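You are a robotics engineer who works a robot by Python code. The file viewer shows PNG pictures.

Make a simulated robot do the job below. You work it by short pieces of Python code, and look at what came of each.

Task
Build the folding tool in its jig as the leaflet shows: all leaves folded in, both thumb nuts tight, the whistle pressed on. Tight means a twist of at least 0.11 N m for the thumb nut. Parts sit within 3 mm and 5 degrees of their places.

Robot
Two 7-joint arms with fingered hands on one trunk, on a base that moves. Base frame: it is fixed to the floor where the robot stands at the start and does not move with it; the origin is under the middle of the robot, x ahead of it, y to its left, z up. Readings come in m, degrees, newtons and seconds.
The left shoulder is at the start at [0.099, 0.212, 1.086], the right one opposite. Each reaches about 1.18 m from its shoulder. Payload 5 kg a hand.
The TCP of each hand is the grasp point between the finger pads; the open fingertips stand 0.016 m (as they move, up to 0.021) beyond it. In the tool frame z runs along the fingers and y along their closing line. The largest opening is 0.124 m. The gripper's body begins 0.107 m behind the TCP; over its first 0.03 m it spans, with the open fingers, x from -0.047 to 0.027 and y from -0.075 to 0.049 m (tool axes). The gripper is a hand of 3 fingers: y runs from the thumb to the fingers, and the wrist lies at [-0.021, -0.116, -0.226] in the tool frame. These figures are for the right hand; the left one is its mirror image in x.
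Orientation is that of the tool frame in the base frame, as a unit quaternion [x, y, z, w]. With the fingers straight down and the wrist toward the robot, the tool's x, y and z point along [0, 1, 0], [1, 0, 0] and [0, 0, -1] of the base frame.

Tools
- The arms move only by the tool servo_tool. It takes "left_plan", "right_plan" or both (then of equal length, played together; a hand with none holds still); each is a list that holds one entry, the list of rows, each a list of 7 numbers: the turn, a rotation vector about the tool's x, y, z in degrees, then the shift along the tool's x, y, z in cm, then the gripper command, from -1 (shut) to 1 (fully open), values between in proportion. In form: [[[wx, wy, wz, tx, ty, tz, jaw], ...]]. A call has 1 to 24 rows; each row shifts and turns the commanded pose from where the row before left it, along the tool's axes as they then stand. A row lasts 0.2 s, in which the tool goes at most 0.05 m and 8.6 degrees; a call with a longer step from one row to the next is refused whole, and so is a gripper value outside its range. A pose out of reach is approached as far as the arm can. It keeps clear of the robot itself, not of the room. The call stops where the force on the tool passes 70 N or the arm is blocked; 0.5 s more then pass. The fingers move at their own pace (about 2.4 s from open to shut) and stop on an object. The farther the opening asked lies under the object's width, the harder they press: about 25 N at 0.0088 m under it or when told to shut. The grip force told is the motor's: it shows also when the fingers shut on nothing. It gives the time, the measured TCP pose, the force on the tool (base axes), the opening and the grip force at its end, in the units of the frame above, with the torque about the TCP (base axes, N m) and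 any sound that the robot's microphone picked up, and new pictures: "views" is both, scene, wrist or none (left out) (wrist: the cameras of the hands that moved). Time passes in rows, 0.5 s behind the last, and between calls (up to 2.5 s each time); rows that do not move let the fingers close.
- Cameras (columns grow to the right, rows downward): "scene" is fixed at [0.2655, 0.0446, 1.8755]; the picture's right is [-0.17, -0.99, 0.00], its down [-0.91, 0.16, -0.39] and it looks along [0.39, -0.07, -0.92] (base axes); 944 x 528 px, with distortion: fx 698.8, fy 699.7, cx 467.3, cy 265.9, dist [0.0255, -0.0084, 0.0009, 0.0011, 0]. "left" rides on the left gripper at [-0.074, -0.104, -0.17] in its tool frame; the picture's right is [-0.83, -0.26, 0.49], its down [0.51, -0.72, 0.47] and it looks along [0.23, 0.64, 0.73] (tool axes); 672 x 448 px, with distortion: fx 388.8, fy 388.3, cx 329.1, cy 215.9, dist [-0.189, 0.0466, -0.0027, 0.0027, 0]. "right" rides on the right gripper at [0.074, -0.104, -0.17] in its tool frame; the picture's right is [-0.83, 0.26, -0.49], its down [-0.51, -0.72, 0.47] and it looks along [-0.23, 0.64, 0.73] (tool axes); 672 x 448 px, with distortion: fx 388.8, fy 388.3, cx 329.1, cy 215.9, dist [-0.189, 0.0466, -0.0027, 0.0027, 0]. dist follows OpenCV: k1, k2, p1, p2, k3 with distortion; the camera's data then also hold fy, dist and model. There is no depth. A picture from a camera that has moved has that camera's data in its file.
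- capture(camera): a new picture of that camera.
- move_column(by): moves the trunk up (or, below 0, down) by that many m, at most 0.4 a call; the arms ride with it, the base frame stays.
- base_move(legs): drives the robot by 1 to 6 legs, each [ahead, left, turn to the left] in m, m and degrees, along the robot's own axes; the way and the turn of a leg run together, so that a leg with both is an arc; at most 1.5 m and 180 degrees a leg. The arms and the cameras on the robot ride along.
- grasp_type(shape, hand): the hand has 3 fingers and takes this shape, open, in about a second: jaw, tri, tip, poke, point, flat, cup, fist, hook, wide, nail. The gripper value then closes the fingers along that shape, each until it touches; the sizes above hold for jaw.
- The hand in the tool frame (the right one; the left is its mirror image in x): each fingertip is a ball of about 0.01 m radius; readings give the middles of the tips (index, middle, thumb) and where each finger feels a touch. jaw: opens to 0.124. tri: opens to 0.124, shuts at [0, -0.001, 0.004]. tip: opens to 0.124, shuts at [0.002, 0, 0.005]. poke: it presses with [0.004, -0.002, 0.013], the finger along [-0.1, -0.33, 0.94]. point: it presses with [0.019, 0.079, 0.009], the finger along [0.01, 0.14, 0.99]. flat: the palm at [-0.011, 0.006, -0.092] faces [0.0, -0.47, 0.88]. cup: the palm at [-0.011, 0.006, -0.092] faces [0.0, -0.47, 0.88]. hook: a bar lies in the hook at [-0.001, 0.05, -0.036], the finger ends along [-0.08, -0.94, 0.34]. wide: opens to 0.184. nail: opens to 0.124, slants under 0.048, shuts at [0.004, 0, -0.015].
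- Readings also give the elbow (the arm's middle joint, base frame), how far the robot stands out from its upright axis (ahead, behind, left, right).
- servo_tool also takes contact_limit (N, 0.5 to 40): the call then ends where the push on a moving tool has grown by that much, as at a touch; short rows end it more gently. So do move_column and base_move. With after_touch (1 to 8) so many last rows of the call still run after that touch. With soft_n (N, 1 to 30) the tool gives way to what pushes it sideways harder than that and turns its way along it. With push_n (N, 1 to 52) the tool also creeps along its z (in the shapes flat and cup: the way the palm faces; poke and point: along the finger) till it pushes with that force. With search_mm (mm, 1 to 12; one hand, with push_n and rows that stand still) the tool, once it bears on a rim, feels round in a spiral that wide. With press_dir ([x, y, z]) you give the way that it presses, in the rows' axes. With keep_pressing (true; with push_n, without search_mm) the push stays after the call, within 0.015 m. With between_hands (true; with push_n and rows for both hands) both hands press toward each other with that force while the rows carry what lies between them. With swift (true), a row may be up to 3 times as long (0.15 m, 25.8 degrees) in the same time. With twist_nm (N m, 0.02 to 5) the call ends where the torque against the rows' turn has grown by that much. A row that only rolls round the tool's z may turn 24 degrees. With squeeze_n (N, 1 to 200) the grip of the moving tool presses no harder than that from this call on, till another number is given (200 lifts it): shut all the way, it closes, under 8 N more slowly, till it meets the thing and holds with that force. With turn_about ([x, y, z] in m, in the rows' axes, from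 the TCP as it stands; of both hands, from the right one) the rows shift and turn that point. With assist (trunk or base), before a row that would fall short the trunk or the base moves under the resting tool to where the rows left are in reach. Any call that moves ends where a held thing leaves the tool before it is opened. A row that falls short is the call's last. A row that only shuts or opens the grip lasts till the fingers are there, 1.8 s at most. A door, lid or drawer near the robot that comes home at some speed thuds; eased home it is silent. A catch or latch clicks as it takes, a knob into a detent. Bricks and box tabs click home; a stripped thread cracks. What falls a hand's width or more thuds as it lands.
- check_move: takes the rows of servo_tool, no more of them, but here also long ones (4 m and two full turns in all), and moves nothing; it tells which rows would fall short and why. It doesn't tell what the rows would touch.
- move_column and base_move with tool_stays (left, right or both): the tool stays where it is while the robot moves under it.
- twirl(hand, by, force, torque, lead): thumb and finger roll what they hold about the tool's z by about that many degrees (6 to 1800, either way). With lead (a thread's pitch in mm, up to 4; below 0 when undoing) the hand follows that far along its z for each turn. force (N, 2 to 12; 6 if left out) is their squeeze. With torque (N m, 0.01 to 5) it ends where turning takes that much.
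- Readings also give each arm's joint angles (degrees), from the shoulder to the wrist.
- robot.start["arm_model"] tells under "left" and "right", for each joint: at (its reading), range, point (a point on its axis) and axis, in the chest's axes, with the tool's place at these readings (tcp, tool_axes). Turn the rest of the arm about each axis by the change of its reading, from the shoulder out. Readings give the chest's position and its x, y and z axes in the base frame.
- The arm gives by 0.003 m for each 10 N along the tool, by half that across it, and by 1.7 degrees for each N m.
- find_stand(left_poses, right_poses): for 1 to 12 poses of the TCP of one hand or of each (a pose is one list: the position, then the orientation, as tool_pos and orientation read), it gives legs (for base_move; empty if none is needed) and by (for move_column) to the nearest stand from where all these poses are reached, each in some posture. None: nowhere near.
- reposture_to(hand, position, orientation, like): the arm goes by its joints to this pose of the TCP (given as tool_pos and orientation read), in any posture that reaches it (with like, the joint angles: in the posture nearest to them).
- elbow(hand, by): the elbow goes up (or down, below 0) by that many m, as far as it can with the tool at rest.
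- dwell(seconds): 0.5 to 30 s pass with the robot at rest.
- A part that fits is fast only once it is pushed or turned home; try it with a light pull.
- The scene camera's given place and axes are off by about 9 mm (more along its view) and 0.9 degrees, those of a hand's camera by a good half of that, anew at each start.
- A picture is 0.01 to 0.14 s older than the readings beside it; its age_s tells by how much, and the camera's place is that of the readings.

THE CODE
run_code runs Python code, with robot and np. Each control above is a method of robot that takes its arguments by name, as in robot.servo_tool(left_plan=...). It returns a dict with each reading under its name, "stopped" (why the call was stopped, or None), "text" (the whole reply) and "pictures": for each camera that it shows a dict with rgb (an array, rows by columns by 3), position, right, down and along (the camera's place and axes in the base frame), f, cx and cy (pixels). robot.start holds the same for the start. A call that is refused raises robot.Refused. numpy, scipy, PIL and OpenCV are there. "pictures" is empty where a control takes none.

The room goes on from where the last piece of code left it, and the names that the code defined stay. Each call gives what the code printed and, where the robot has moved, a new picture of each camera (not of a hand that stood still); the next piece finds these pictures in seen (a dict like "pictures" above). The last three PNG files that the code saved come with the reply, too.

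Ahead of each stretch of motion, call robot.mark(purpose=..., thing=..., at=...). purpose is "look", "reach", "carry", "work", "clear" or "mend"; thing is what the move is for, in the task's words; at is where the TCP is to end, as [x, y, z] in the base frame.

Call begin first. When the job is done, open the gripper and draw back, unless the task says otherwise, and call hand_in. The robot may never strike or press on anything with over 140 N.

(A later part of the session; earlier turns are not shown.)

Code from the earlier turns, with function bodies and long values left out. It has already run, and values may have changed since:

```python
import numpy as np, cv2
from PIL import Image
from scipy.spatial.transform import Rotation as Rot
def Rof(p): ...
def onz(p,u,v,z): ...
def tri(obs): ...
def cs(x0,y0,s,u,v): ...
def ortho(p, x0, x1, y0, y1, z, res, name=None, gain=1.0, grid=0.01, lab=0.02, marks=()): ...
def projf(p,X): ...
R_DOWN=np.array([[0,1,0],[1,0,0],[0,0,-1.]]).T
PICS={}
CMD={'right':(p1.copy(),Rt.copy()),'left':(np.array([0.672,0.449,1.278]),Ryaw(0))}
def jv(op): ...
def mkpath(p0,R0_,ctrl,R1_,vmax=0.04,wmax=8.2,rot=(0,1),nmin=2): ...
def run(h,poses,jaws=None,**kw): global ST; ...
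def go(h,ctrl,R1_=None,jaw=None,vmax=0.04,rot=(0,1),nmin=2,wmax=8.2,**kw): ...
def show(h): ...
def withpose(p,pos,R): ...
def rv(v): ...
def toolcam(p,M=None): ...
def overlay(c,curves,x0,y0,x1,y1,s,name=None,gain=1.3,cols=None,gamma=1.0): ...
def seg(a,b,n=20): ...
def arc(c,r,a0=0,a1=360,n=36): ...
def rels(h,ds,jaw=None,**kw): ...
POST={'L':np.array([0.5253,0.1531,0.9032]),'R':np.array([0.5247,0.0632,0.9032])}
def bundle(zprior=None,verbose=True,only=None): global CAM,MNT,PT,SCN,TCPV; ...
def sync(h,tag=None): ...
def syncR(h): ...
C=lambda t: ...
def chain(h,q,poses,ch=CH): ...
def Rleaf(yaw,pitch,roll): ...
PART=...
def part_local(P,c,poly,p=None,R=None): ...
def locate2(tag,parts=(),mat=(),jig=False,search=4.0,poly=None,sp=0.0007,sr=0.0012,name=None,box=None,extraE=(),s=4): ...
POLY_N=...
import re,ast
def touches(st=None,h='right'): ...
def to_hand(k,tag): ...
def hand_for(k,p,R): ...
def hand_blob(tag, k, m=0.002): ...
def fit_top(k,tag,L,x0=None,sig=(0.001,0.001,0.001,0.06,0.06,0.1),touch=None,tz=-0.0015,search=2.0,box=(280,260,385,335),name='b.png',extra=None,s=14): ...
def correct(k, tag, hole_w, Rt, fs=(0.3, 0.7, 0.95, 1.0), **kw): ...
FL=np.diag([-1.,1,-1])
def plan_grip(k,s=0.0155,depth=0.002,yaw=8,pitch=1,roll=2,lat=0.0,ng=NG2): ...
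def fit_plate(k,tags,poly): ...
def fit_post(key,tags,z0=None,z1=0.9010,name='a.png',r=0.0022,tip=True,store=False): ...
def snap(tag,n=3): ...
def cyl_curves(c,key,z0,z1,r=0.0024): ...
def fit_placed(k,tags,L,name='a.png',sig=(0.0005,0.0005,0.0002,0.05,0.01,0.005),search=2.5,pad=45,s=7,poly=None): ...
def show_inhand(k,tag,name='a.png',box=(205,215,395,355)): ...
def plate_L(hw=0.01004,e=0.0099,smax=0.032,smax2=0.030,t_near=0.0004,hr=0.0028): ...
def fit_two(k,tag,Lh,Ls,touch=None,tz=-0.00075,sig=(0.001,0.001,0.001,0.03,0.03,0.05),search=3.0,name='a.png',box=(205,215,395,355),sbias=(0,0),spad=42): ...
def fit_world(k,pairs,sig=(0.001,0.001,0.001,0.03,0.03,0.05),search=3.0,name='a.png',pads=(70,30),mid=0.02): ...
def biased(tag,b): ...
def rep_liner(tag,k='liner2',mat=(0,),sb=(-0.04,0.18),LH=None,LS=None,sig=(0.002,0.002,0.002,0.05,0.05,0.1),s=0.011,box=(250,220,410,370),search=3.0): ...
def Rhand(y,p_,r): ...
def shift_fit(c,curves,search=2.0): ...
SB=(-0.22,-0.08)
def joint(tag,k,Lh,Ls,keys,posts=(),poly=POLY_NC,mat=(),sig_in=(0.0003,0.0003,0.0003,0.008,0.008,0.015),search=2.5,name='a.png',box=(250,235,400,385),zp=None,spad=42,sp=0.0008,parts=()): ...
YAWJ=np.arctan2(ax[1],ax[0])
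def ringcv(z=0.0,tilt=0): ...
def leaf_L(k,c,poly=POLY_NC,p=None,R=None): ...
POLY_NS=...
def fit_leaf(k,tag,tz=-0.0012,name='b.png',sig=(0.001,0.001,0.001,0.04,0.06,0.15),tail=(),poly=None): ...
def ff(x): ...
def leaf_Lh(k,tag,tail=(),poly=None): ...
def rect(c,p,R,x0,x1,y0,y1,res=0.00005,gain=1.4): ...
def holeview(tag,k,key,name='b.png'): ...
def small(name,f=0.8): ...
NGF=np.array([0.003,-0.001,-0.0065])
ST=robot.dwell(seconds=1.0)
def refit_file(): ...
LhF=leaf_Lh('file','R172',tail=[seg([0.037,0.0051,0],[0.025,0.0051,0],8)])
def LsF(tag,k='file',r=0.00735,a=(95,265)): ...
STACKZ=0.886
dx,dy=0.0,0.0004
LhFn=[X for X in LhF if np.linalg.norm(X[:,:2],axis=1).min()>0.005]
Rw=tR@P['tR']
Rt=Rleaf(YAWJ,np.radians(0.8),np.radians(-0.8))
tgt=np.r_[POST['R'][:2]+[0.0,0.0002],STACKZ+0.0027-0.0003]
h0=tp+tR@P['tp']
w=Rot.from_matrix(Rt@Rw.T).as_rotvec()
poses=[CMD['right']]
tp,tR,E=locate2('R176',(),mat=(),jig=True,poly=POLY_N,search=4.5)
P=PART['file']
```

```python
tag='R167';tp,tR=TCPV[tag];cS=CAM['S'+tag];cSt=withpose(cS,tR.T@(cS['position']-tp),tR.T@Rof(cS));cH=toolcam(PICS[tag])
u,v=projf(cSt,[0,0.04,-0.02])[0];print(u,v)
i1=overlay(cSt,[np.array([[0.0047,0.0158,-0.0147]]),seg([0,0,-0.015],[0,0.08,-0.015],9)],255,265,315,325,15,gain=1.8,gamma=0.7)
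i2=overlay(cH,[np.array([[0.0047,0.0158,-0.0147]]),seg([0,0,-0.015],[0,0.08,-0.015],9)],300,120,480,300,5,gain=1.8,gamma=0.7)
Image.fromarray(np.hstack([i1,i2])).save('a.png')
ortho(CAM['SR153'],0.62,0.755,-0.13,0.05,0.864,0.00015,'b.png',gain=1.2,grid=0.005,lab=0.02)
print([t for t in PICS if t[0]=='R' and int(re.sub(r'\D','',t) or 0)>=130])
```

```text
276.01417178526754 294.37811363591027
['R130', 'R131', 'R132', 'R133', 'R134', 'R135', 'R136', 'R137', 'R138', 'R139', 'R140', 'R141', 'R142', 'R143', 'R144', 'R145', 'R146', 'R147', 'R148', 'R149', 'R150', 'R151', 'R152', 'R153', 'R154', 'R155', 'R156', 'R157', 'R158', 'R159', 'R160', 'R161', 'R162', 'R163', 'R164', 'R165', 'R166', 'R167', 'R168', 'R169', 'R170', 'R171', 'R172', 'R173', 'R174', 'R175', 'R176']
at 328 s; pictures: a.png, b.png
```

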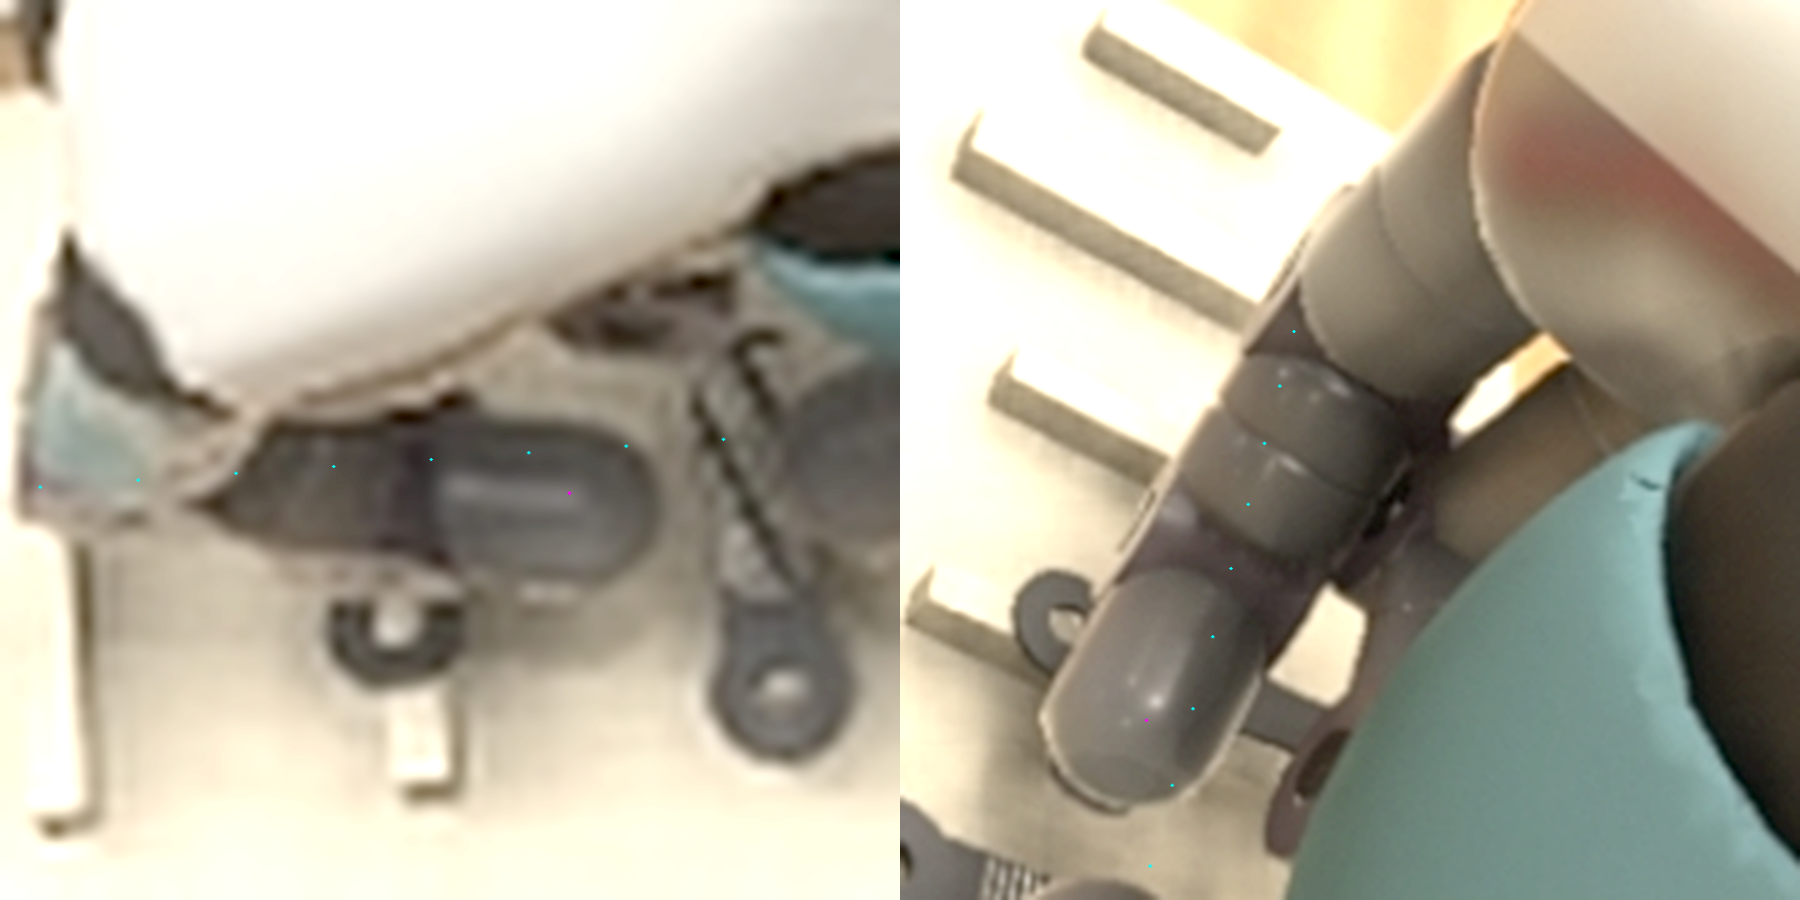

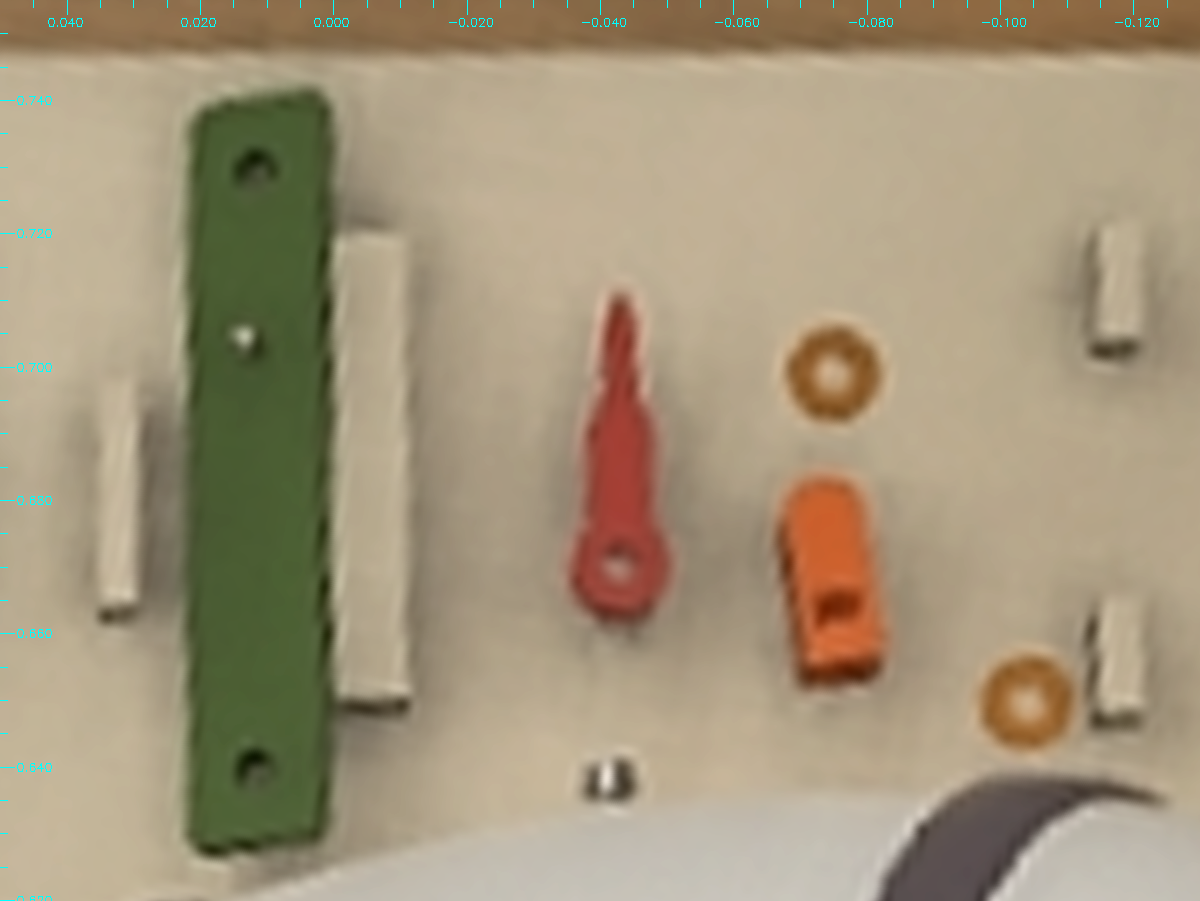

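```python
print('DIP side',tri([(cH,*cs(300,120,5,1138-900,520)),(cSt,*cs(255,265,15,390,580))]))
print('PIP side',tri([(cH,*cs(300,120,5,1305-900,238)),(cSt,*cs(255,265,15,105,520))]))
# which hand pictures see the top scale
for t in ['R135','R136','R140','R141','R146','R152','R160','R166','R172','R175','R176','R153']:
    c=CAM.get(t)
    if c is not None: print(t,np.round(projf(c,np.array([[0.641,0.0125,0.862],[0.731,0.0125,0.862],[0.67,-0.043,0.866]]))).tolist())
Image.fromarray(np.vstack([np.hstack([PICS[t]['rgb'] for t in ('R141','R134')]),np.hstack([PICS[t]['rgb'] for t in ('R166','R146')])])).save('a.png')
```

```text
DIP side (array([ 0.0157,  0.0322, -0.0222]), [0.0004053357579454661, 0.00040533575794546794])
PIP side (array([ 0.0177,  0.0546, -0.048 ]), [0.0004560680342302681, 0.00045606803423025764])
R136 [[71.0, 507.0], [-46745.0, 69438.0], [-584.0, 781.0]]
R140 [[78.0, 491.0], [-141943.0, 212287.0], [-774.0, 825.0]]
R141 [[63.0, 502.0], [-15964.0, 22821.0], [-474.0, 711.0]]
R146 [[454.0, 233.0], [454.0, 157.0], [499.0, 227.0]]
R152 [[449.0, 253.0], [451.0, 179.0], [493.0, 248.0]]
R160 [[1.0, 464.0], [-2042.0, 2833.0], [-544.0, 684.0]]
R166 [[4.0, 440.0], [-1273.0, 1814.0], [-378.0, 556.0]]
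R172 [[113.0, 480.0], [-163.0, 1004.0], [-72.0, 537.0]]
R175 [[116.0, 496.0], [-475.0, 1623.0], [-141.0, 602.0]]
R176 [[118.0, 479.0], [-101.0, 920.0], [-51.0, 530.0]]
R153 [[448.0, 253.0], [450.0, 178.0], [492.0, 247.0]]
at 328 s; pictures: a.png
```

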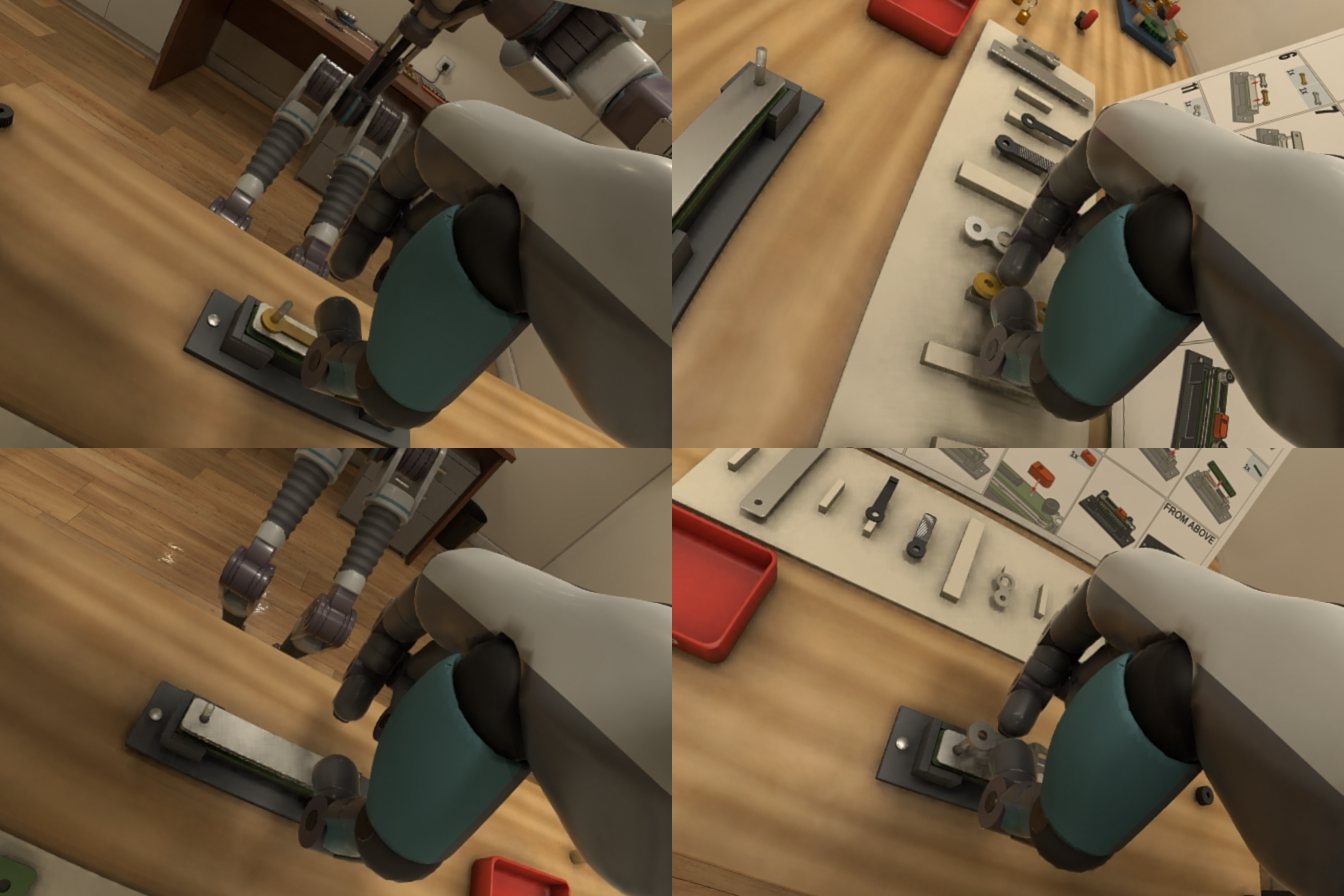

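```python
cH=toolcam(PICS['R171'])
for u,v in ((580,325),(605,390),(700,445),(800,475)):
    print(np.round(onz(cH,*cs(285,255,14,u,v),-0.0058)*1000,1))
P=PART['red'];P['t']=0.003
P['out']=[arc([0,0,0],0.0074,54,306,30),seg([0.0075,-0.005,0],[0.019,-0.005,0],10),seg([0.026,-0.0028,0],[0.036,-0.002,0],7),seg([0.036,0.002,0],[0.026,0.0028,0],7),seg([0.019,0.005,0],[0.0075,0.005,0],10)]
fit_world('red',[('SR153',part_local(P,CAM['SR153'],[]))],sig=(0.001,0.001,0.0001,0.03,0.001,0.001),pads=(40,22),mid=0.015,name='b.png')
Pt=PART['top'];Pt['p']=np.array([0.6405,0.012,0.8625]);Pt['R']=Rleaf(0,0,np.radians(-25))
fit_world('top',[('SR153',part_local(Pt,CAM['SR153'],[]))],sig=(0.001,0.001,0.0003,0.01,0.001,0.1),pads=(40,42),mid=0.045,name='a.png')
```

```text
[11.   6.9 -5.8]
[ 9.2  5.  -5.8]
[ 4.9  4.9 -5.8]
[ 0.7  5.9 -5.8]
edge rms px 0.15 med 0.11 n 80 used 80
red [ 0.6691 -0.0428  0.8664] ypr [0.11 0.   0.  ]
edge rms px 0.22 med 0.11 n 148 used 131
top [0.6403 0.0118 0.8625] ypr [ -0.12  -0.06 -22.61]
at 328 s; pictures: b.png, a.png
```

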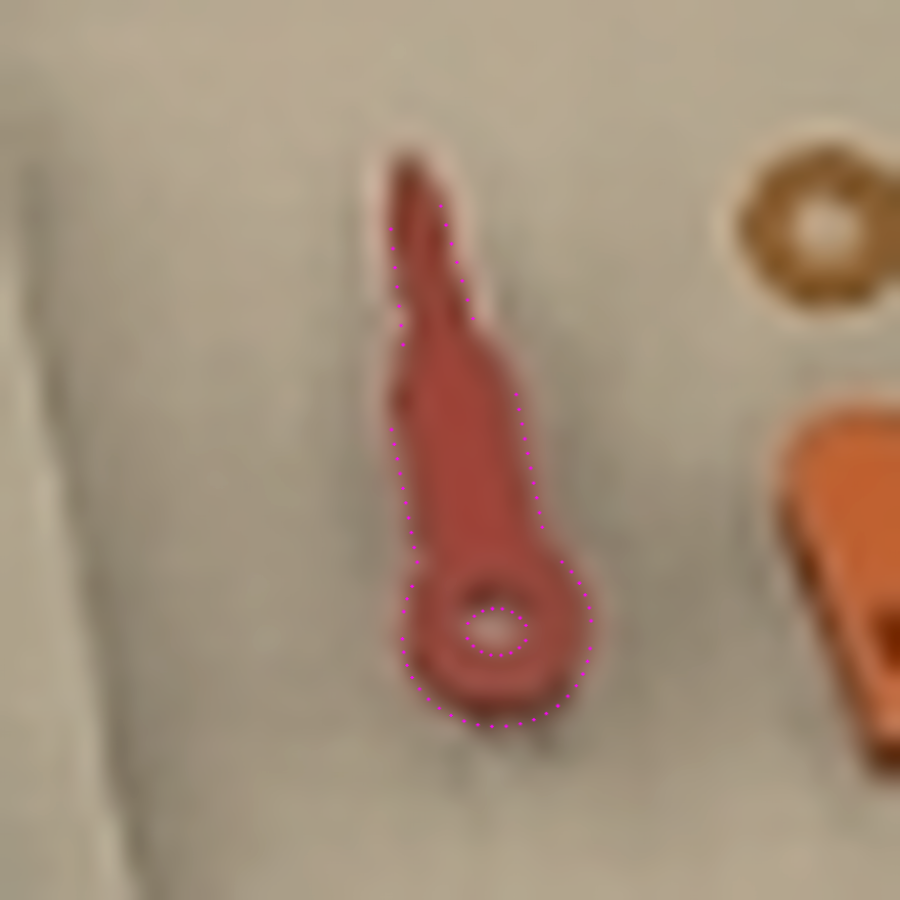

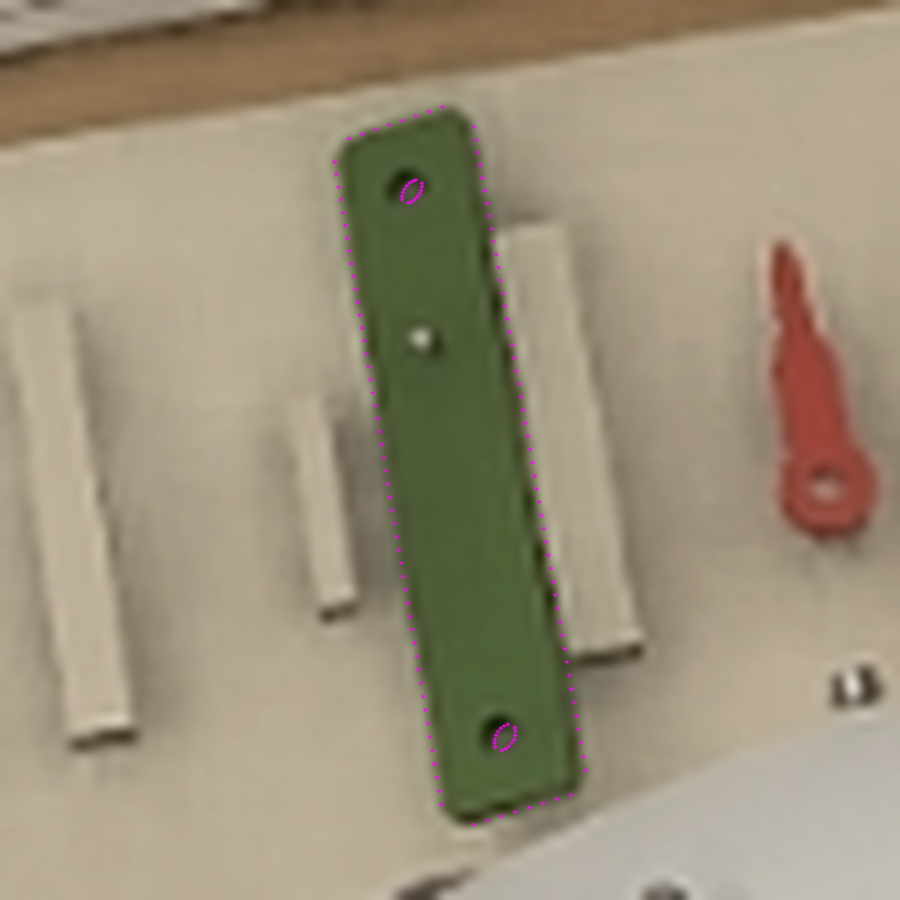

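```python
pg,Rg=plan_grip('red',s=0.0155,depth=0.002,yaw=6,pitch=1,roll=0.8,ng=NGF)
print(pg,np.round(Rot.from_matrix(Rg@R_DOWN.T).as_euler('ZYX',degrees=True),2))
sync('right');syncR('right');p0=CMD['right'][0]
path=mkpath(*CMD['right'],[p0+[0.02,-0.01,0.015],pg+[-0.02,0.01,0.06],pg+[0,0,0.013]],Rg,0.04,8.2,(0,0.9))
q=chain('right',ST['right_joint angles'],path[2::4]+[(pg,Rg)])
robot.mark(purpose='reach',thing='awl leaf',at=[float(v) for v in pg])
run('right',path,jv(0.0105),views='none');show('right')
snap('R177')
tp,tR,E=locate2('R177',('red','top'),mat=(0,),jig=True,poly=POLY_N,search=5,name='a.png',box=(150,150,480,448),s=3)
to_hand('red','R177');P=PART['red']
print(P['tp'],np.round(Rot.from_matrix(FL@P['tR']).as_euler('ZYX',degrees=True),2))
print('edges',[np.round((P['tp']+P['tR']@[0.016,l,0])*1000,1) for l in (0.005,-0.005)])
Pf=PART['file']
Image.fromarray(np.vstack([rect(CAM['R177'],Pf['p'],Pf['R'],-0.014,0.06,-0.014,0.014,res=0.00006),rect(biased('SR177',SB),Pf['p'],Pf['R'],-0.014,0.06,-0.014,0.014,res=0.00006,gain=1)])).save('b.png')
```

```text
[ 0.6875 -0.0422  0.8578] [84.11  0.9   0.91]
[0.533 0.077 0.921] e 0.0000 m 23.1 [ 124.   29.  -97.   93.  123.  -92. -104.] elbow [ 0.4   -0.301  1.199]
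[0.586 0.036 0.921] e 0.0000 m 30.7 [119.  36. -90.  88. 121. -84. -84.] elbow [ 0.374 -0.35   1.166]
[ 0.654 -0.018  0.902] e 0.0000 m 40.4 [113.  41. -84.  83. 116. -75. -66.] elbow [ 0.347 -0.386  1.132]
[ 0.687 -0.042  0.873] e 0.0000 m 48.6 [108.  43. -80.  82. 109. -66. -52.] elbow [ 0.331 -0.401  1.105]
[ 0.688 -0.042  0.858] e 0.0000 m 47.9 [106.  43. -77.  81. 107. -67. -52.] elbow [ 0.329 -0.398  1.089]
t 331.0 right [ 0.6854 -0.0433  0.8715] -cmd mm [-2.1 -1.1  0.7] ypr [83.93  1.08  0.86] F [0.8, 0.7, -0.1] T [-0.02, 0.01, 0.0] open 0.0123 grip 0.1
   q [116.4, 43.7, -92.6, 82.6, 116.4, -60.4, -53.8] elbow [0.3333, -0.4036, 1.1499] tips [[0.0045, 0.0158, -0.0143], [-0.0122, -0.004, -0.0574], [0.0027, -0.0171, -0.0163]]
    ["right joints allow a turn about the tool's z of: [200.0, -130.0]"]
edge rms px 0.19 med 0.11 n 302 used 268
R177 tcp [ 0.6858 -0.0436  0.8721] d [ 0.39 -0.25  0.57  0.1   0.11  0.04]
[ 0.0166 -0.0009  0.006 ] [ 6.14 -1.08  0.88]
edges [array([1.2, 5.7, 5.6]), array([ 0.2, -4.2,  5.7])]
at 331 s; pictures: scene, right, a.png, b.png
```

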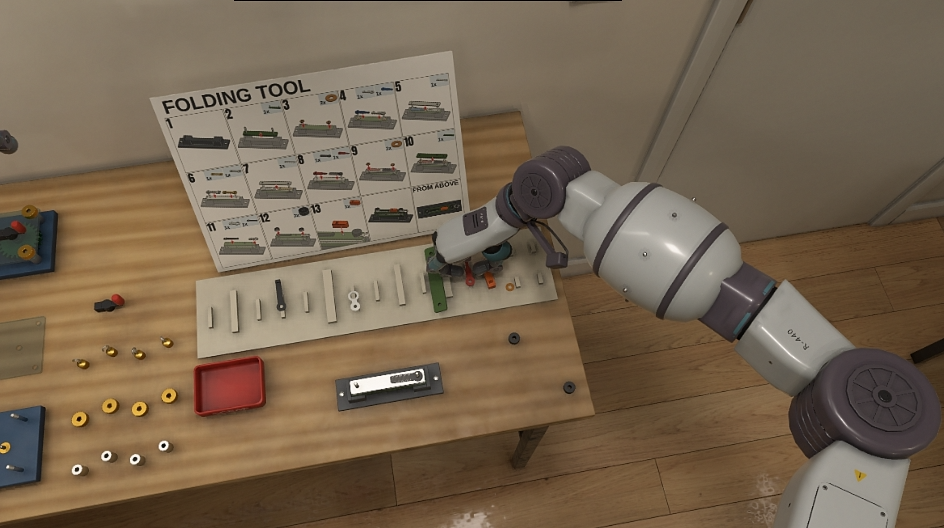

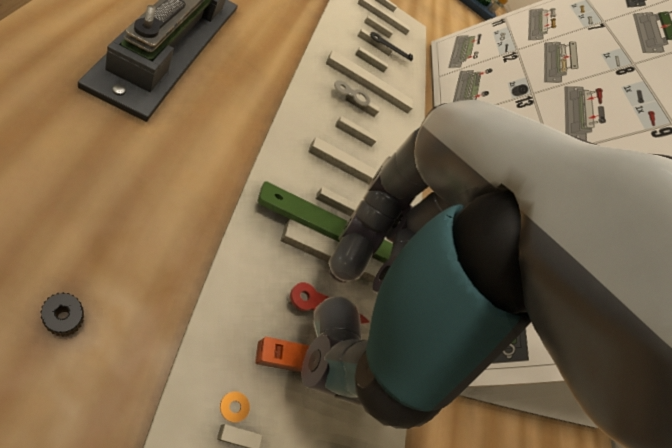

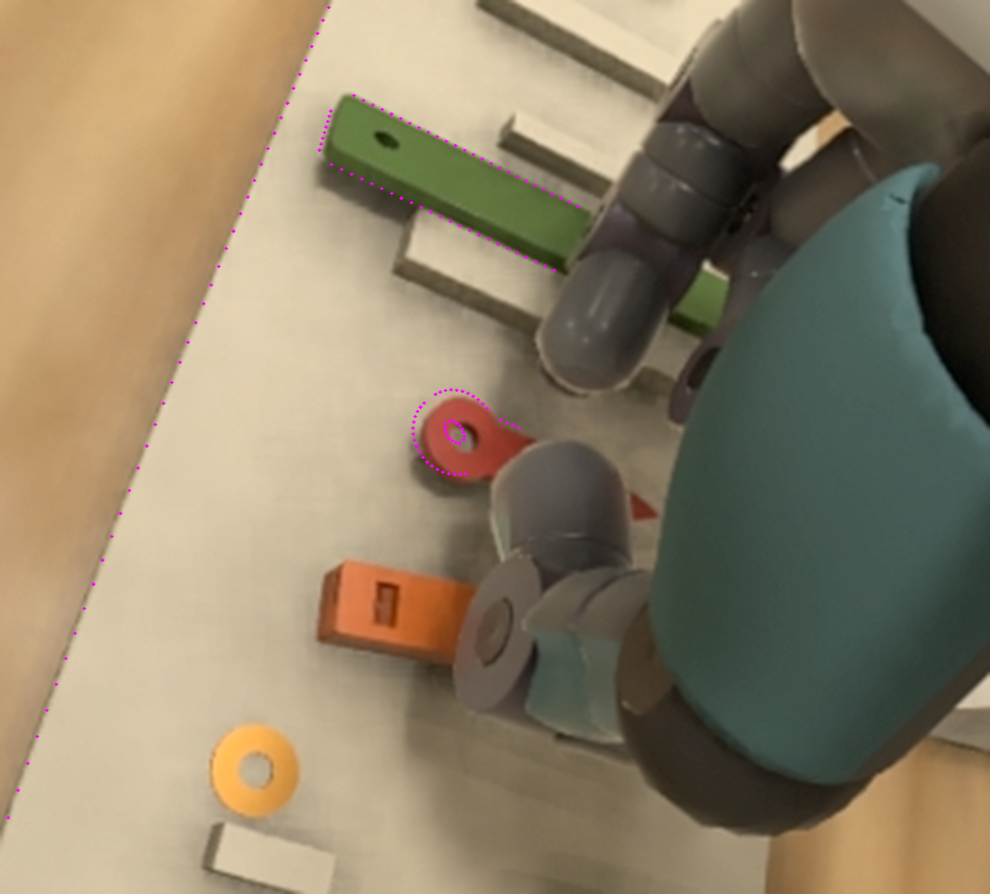

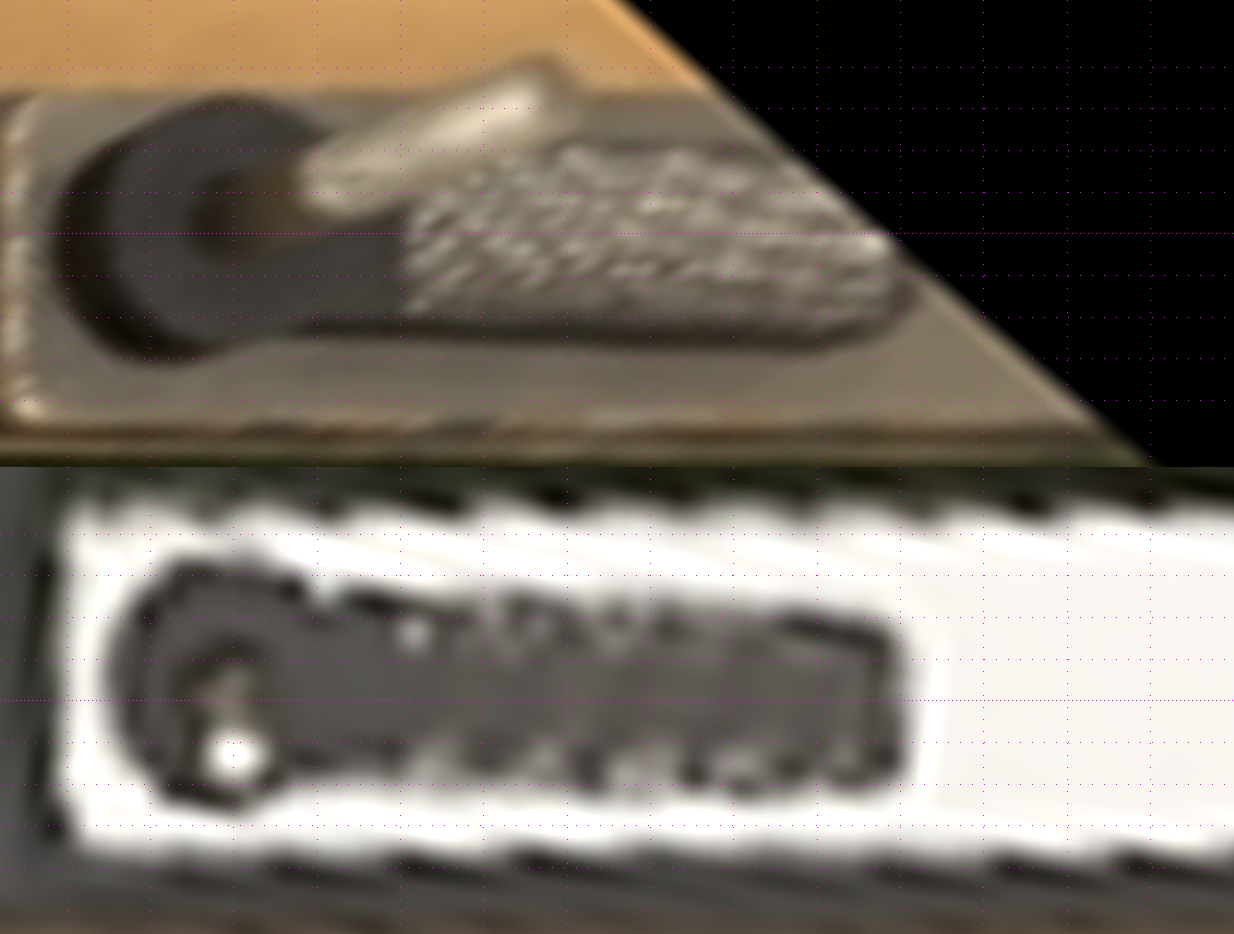

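```python
tp,tR,E=locate2('R177',(),mat=(0,),jig=True,poly=POLY_N,search=4)
P=PART['red'];P['p']=np.array([0.6705,-0.043,0.8663])
for i in range(2):
    Lr=part_local(P,CAM['R177'],POLY_NS)+[arc([0,0,0],0.0027,0,360,14)]
    fit_world('red',[('R177',Lr),('SR153',part_local(P,CAM['SR153'],[]))],sig=(0.001,0.001,0.0003,0.03,0.001,0.001),pads=(40,22),mid=0.015,name='b.png')
to_hand('red','R177')
print(P['tp'],np.round(Rot.from_matrix(FL@P['tR']).as_euler('ZYX',degrees=True),2))
print('edges',[np.round((P['tp']+P['tR']@[0.016,l,0])*1000,1) for l in (0.005,-0.005)])
Pt=PART['top']
fit_world('top',[('R177',part_local(Pt,CAM['R177'],POLY_N)),('SR153',part_local(Pt,CAM['SR153'],[]))],sig=(0.001,0.001,0.001,0.01,0.002,0.1),pads=(60,42),mid=0.03,name='a.png')
```

```text
edge rms px 0.14 med 0.11 n 194 used 194
R177 tcp [ 0.6858 -0.0434  0.8724] d [ 0.35 -0.13  0.87  0.09 -0.01  0.04]
edge rms px 0.30 med 0.22 n 146 used 132
red [ 0.6708 -0.0432  0.8659] ypr [ 0.69 -0.    0.  ]
edge rms px 0.30 med 0.21 n 143 used 129
red [ 0.6709 -0.0431  0.8657] ypr [ 0.53 -0.    0.01]
[ 0.0147 -0.0011  0.0069] [ 6.55 -0.97  0.89]
edges [array([-0.6,  5.7,  6.6]), array([-1.7, -4.2,  6.7])]
edge rms px 0.26 med 0.12 n 207 used 204
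top [0.6409 0.0119 0.8629] ypr [ -0.08  -0.11 -22.62]
at 331 s; pictures: b.png, a.png
```

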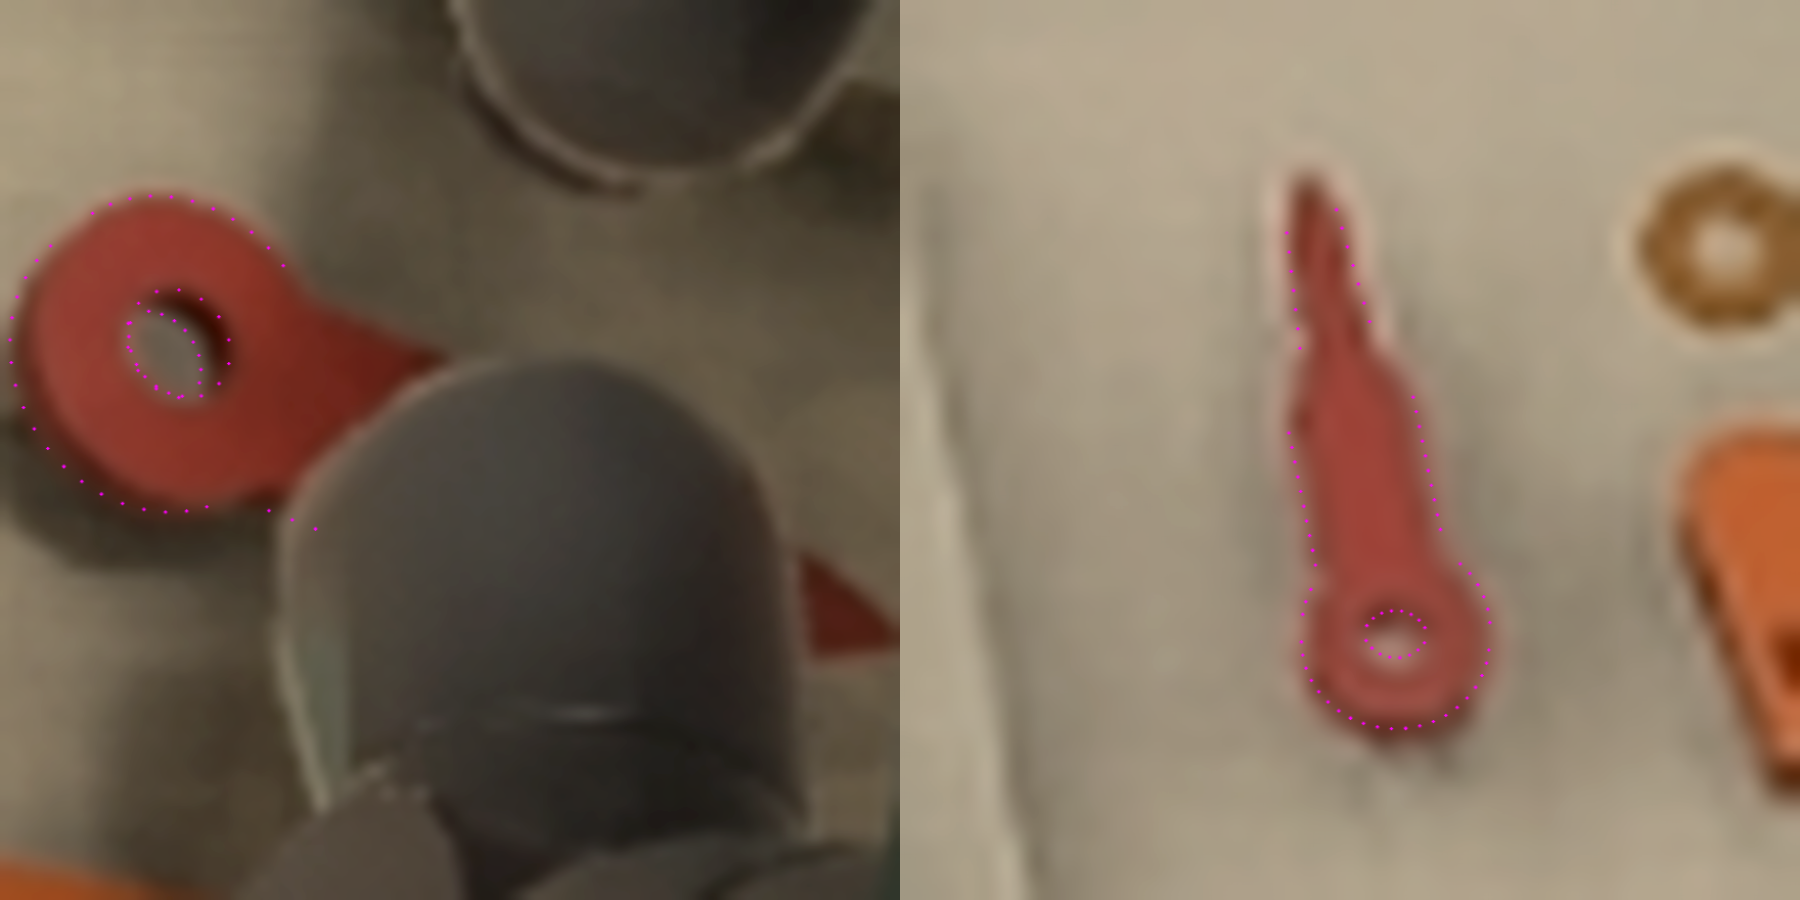

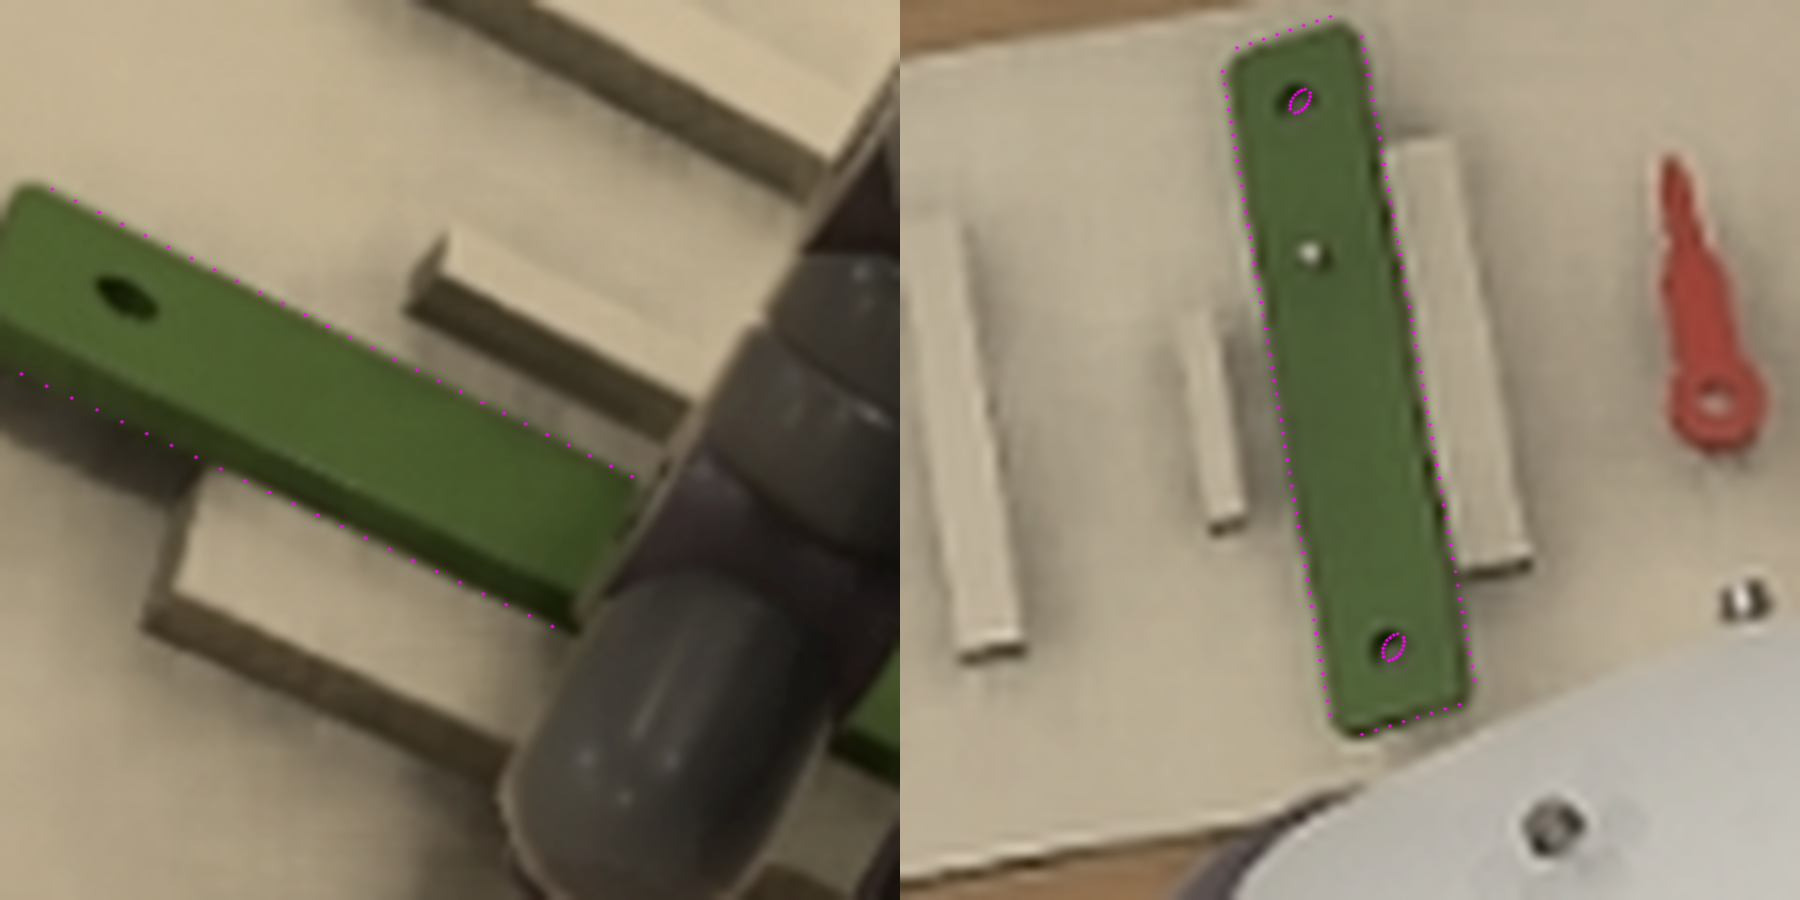

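```python
P=PART['red'];P['p']=np.array([0.6708,-0.0433,0.866])
pg,Rg=plan_grip('red',s=0.0155,depth=0.002,yaw=6,pitch=1,roll=0.8,ng=NGF)
tp,tR=TCPV['R177'];CMD['right']=(tp.copy(),tR.copy())
go('right',[np.r_[pg[:2],pg[2]+0.009],pg],Rg,vmax=0.003,contact_limit=1.5,views='none');show('right')
snap('R178')
tp,tR,E=locate2('R178',('top',),mat=(0,),jig=True,poly=POLY_N,search=4,name='a.png',box=(200,160,440,420),s=4)
to_hand('red','R178')
print(P['tp'],np.round(Rot.from_matrix(FL@P['tR']).as_euler('ZYX',degrees=True),2))
print('edges',[np.round((P['tp']+P['tR']@[0.016,l,0])*1000,1) for l in (0.005,-0.005)])
show_inhand('red','R178',name='b.png',box=(270,240,400,350))
```

```text
t 332.9 right [ 0.6902 -0.0428  0.8563] -cmd mm [ 0.9 -0.3 -1.1] ypr [84.28  0.88  1.45] F [-0.1, 0.3, -0.7] T [-0.02, -0.02, 0.0] open 0.0123 grip 0.0
   q [115.0, 42.6, -92.1, 80.4, 116.7, -60.8, -55.6] elbow [0.3412, -0.3972, 1.1379] tips [[0.0045, 0.0158, -0.0143], [-0.0122, -0.004, -0.0574], [0.0027, -0.0171, -0.0163]]
    ["right joints allow a turn about the tool's z of: [210.0, -130.0]"]
edge rms px 0.13 med 0.09 n 253 used 253
R178 tcp [ 0.6915 -0.043   0.8572] d [ 1.26 -0.2   0.85  0.06 -0.11  0.24]
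[ 0.0207 -0.0024 -0.0083] [ 6.01 -1.42  0.67]
edges [array([ 5.4,  4.2, -8.8]), array([ 4.3, -5.7, -8.7])]
at 333 s; pictures: scene, right, a.png, b.png
```

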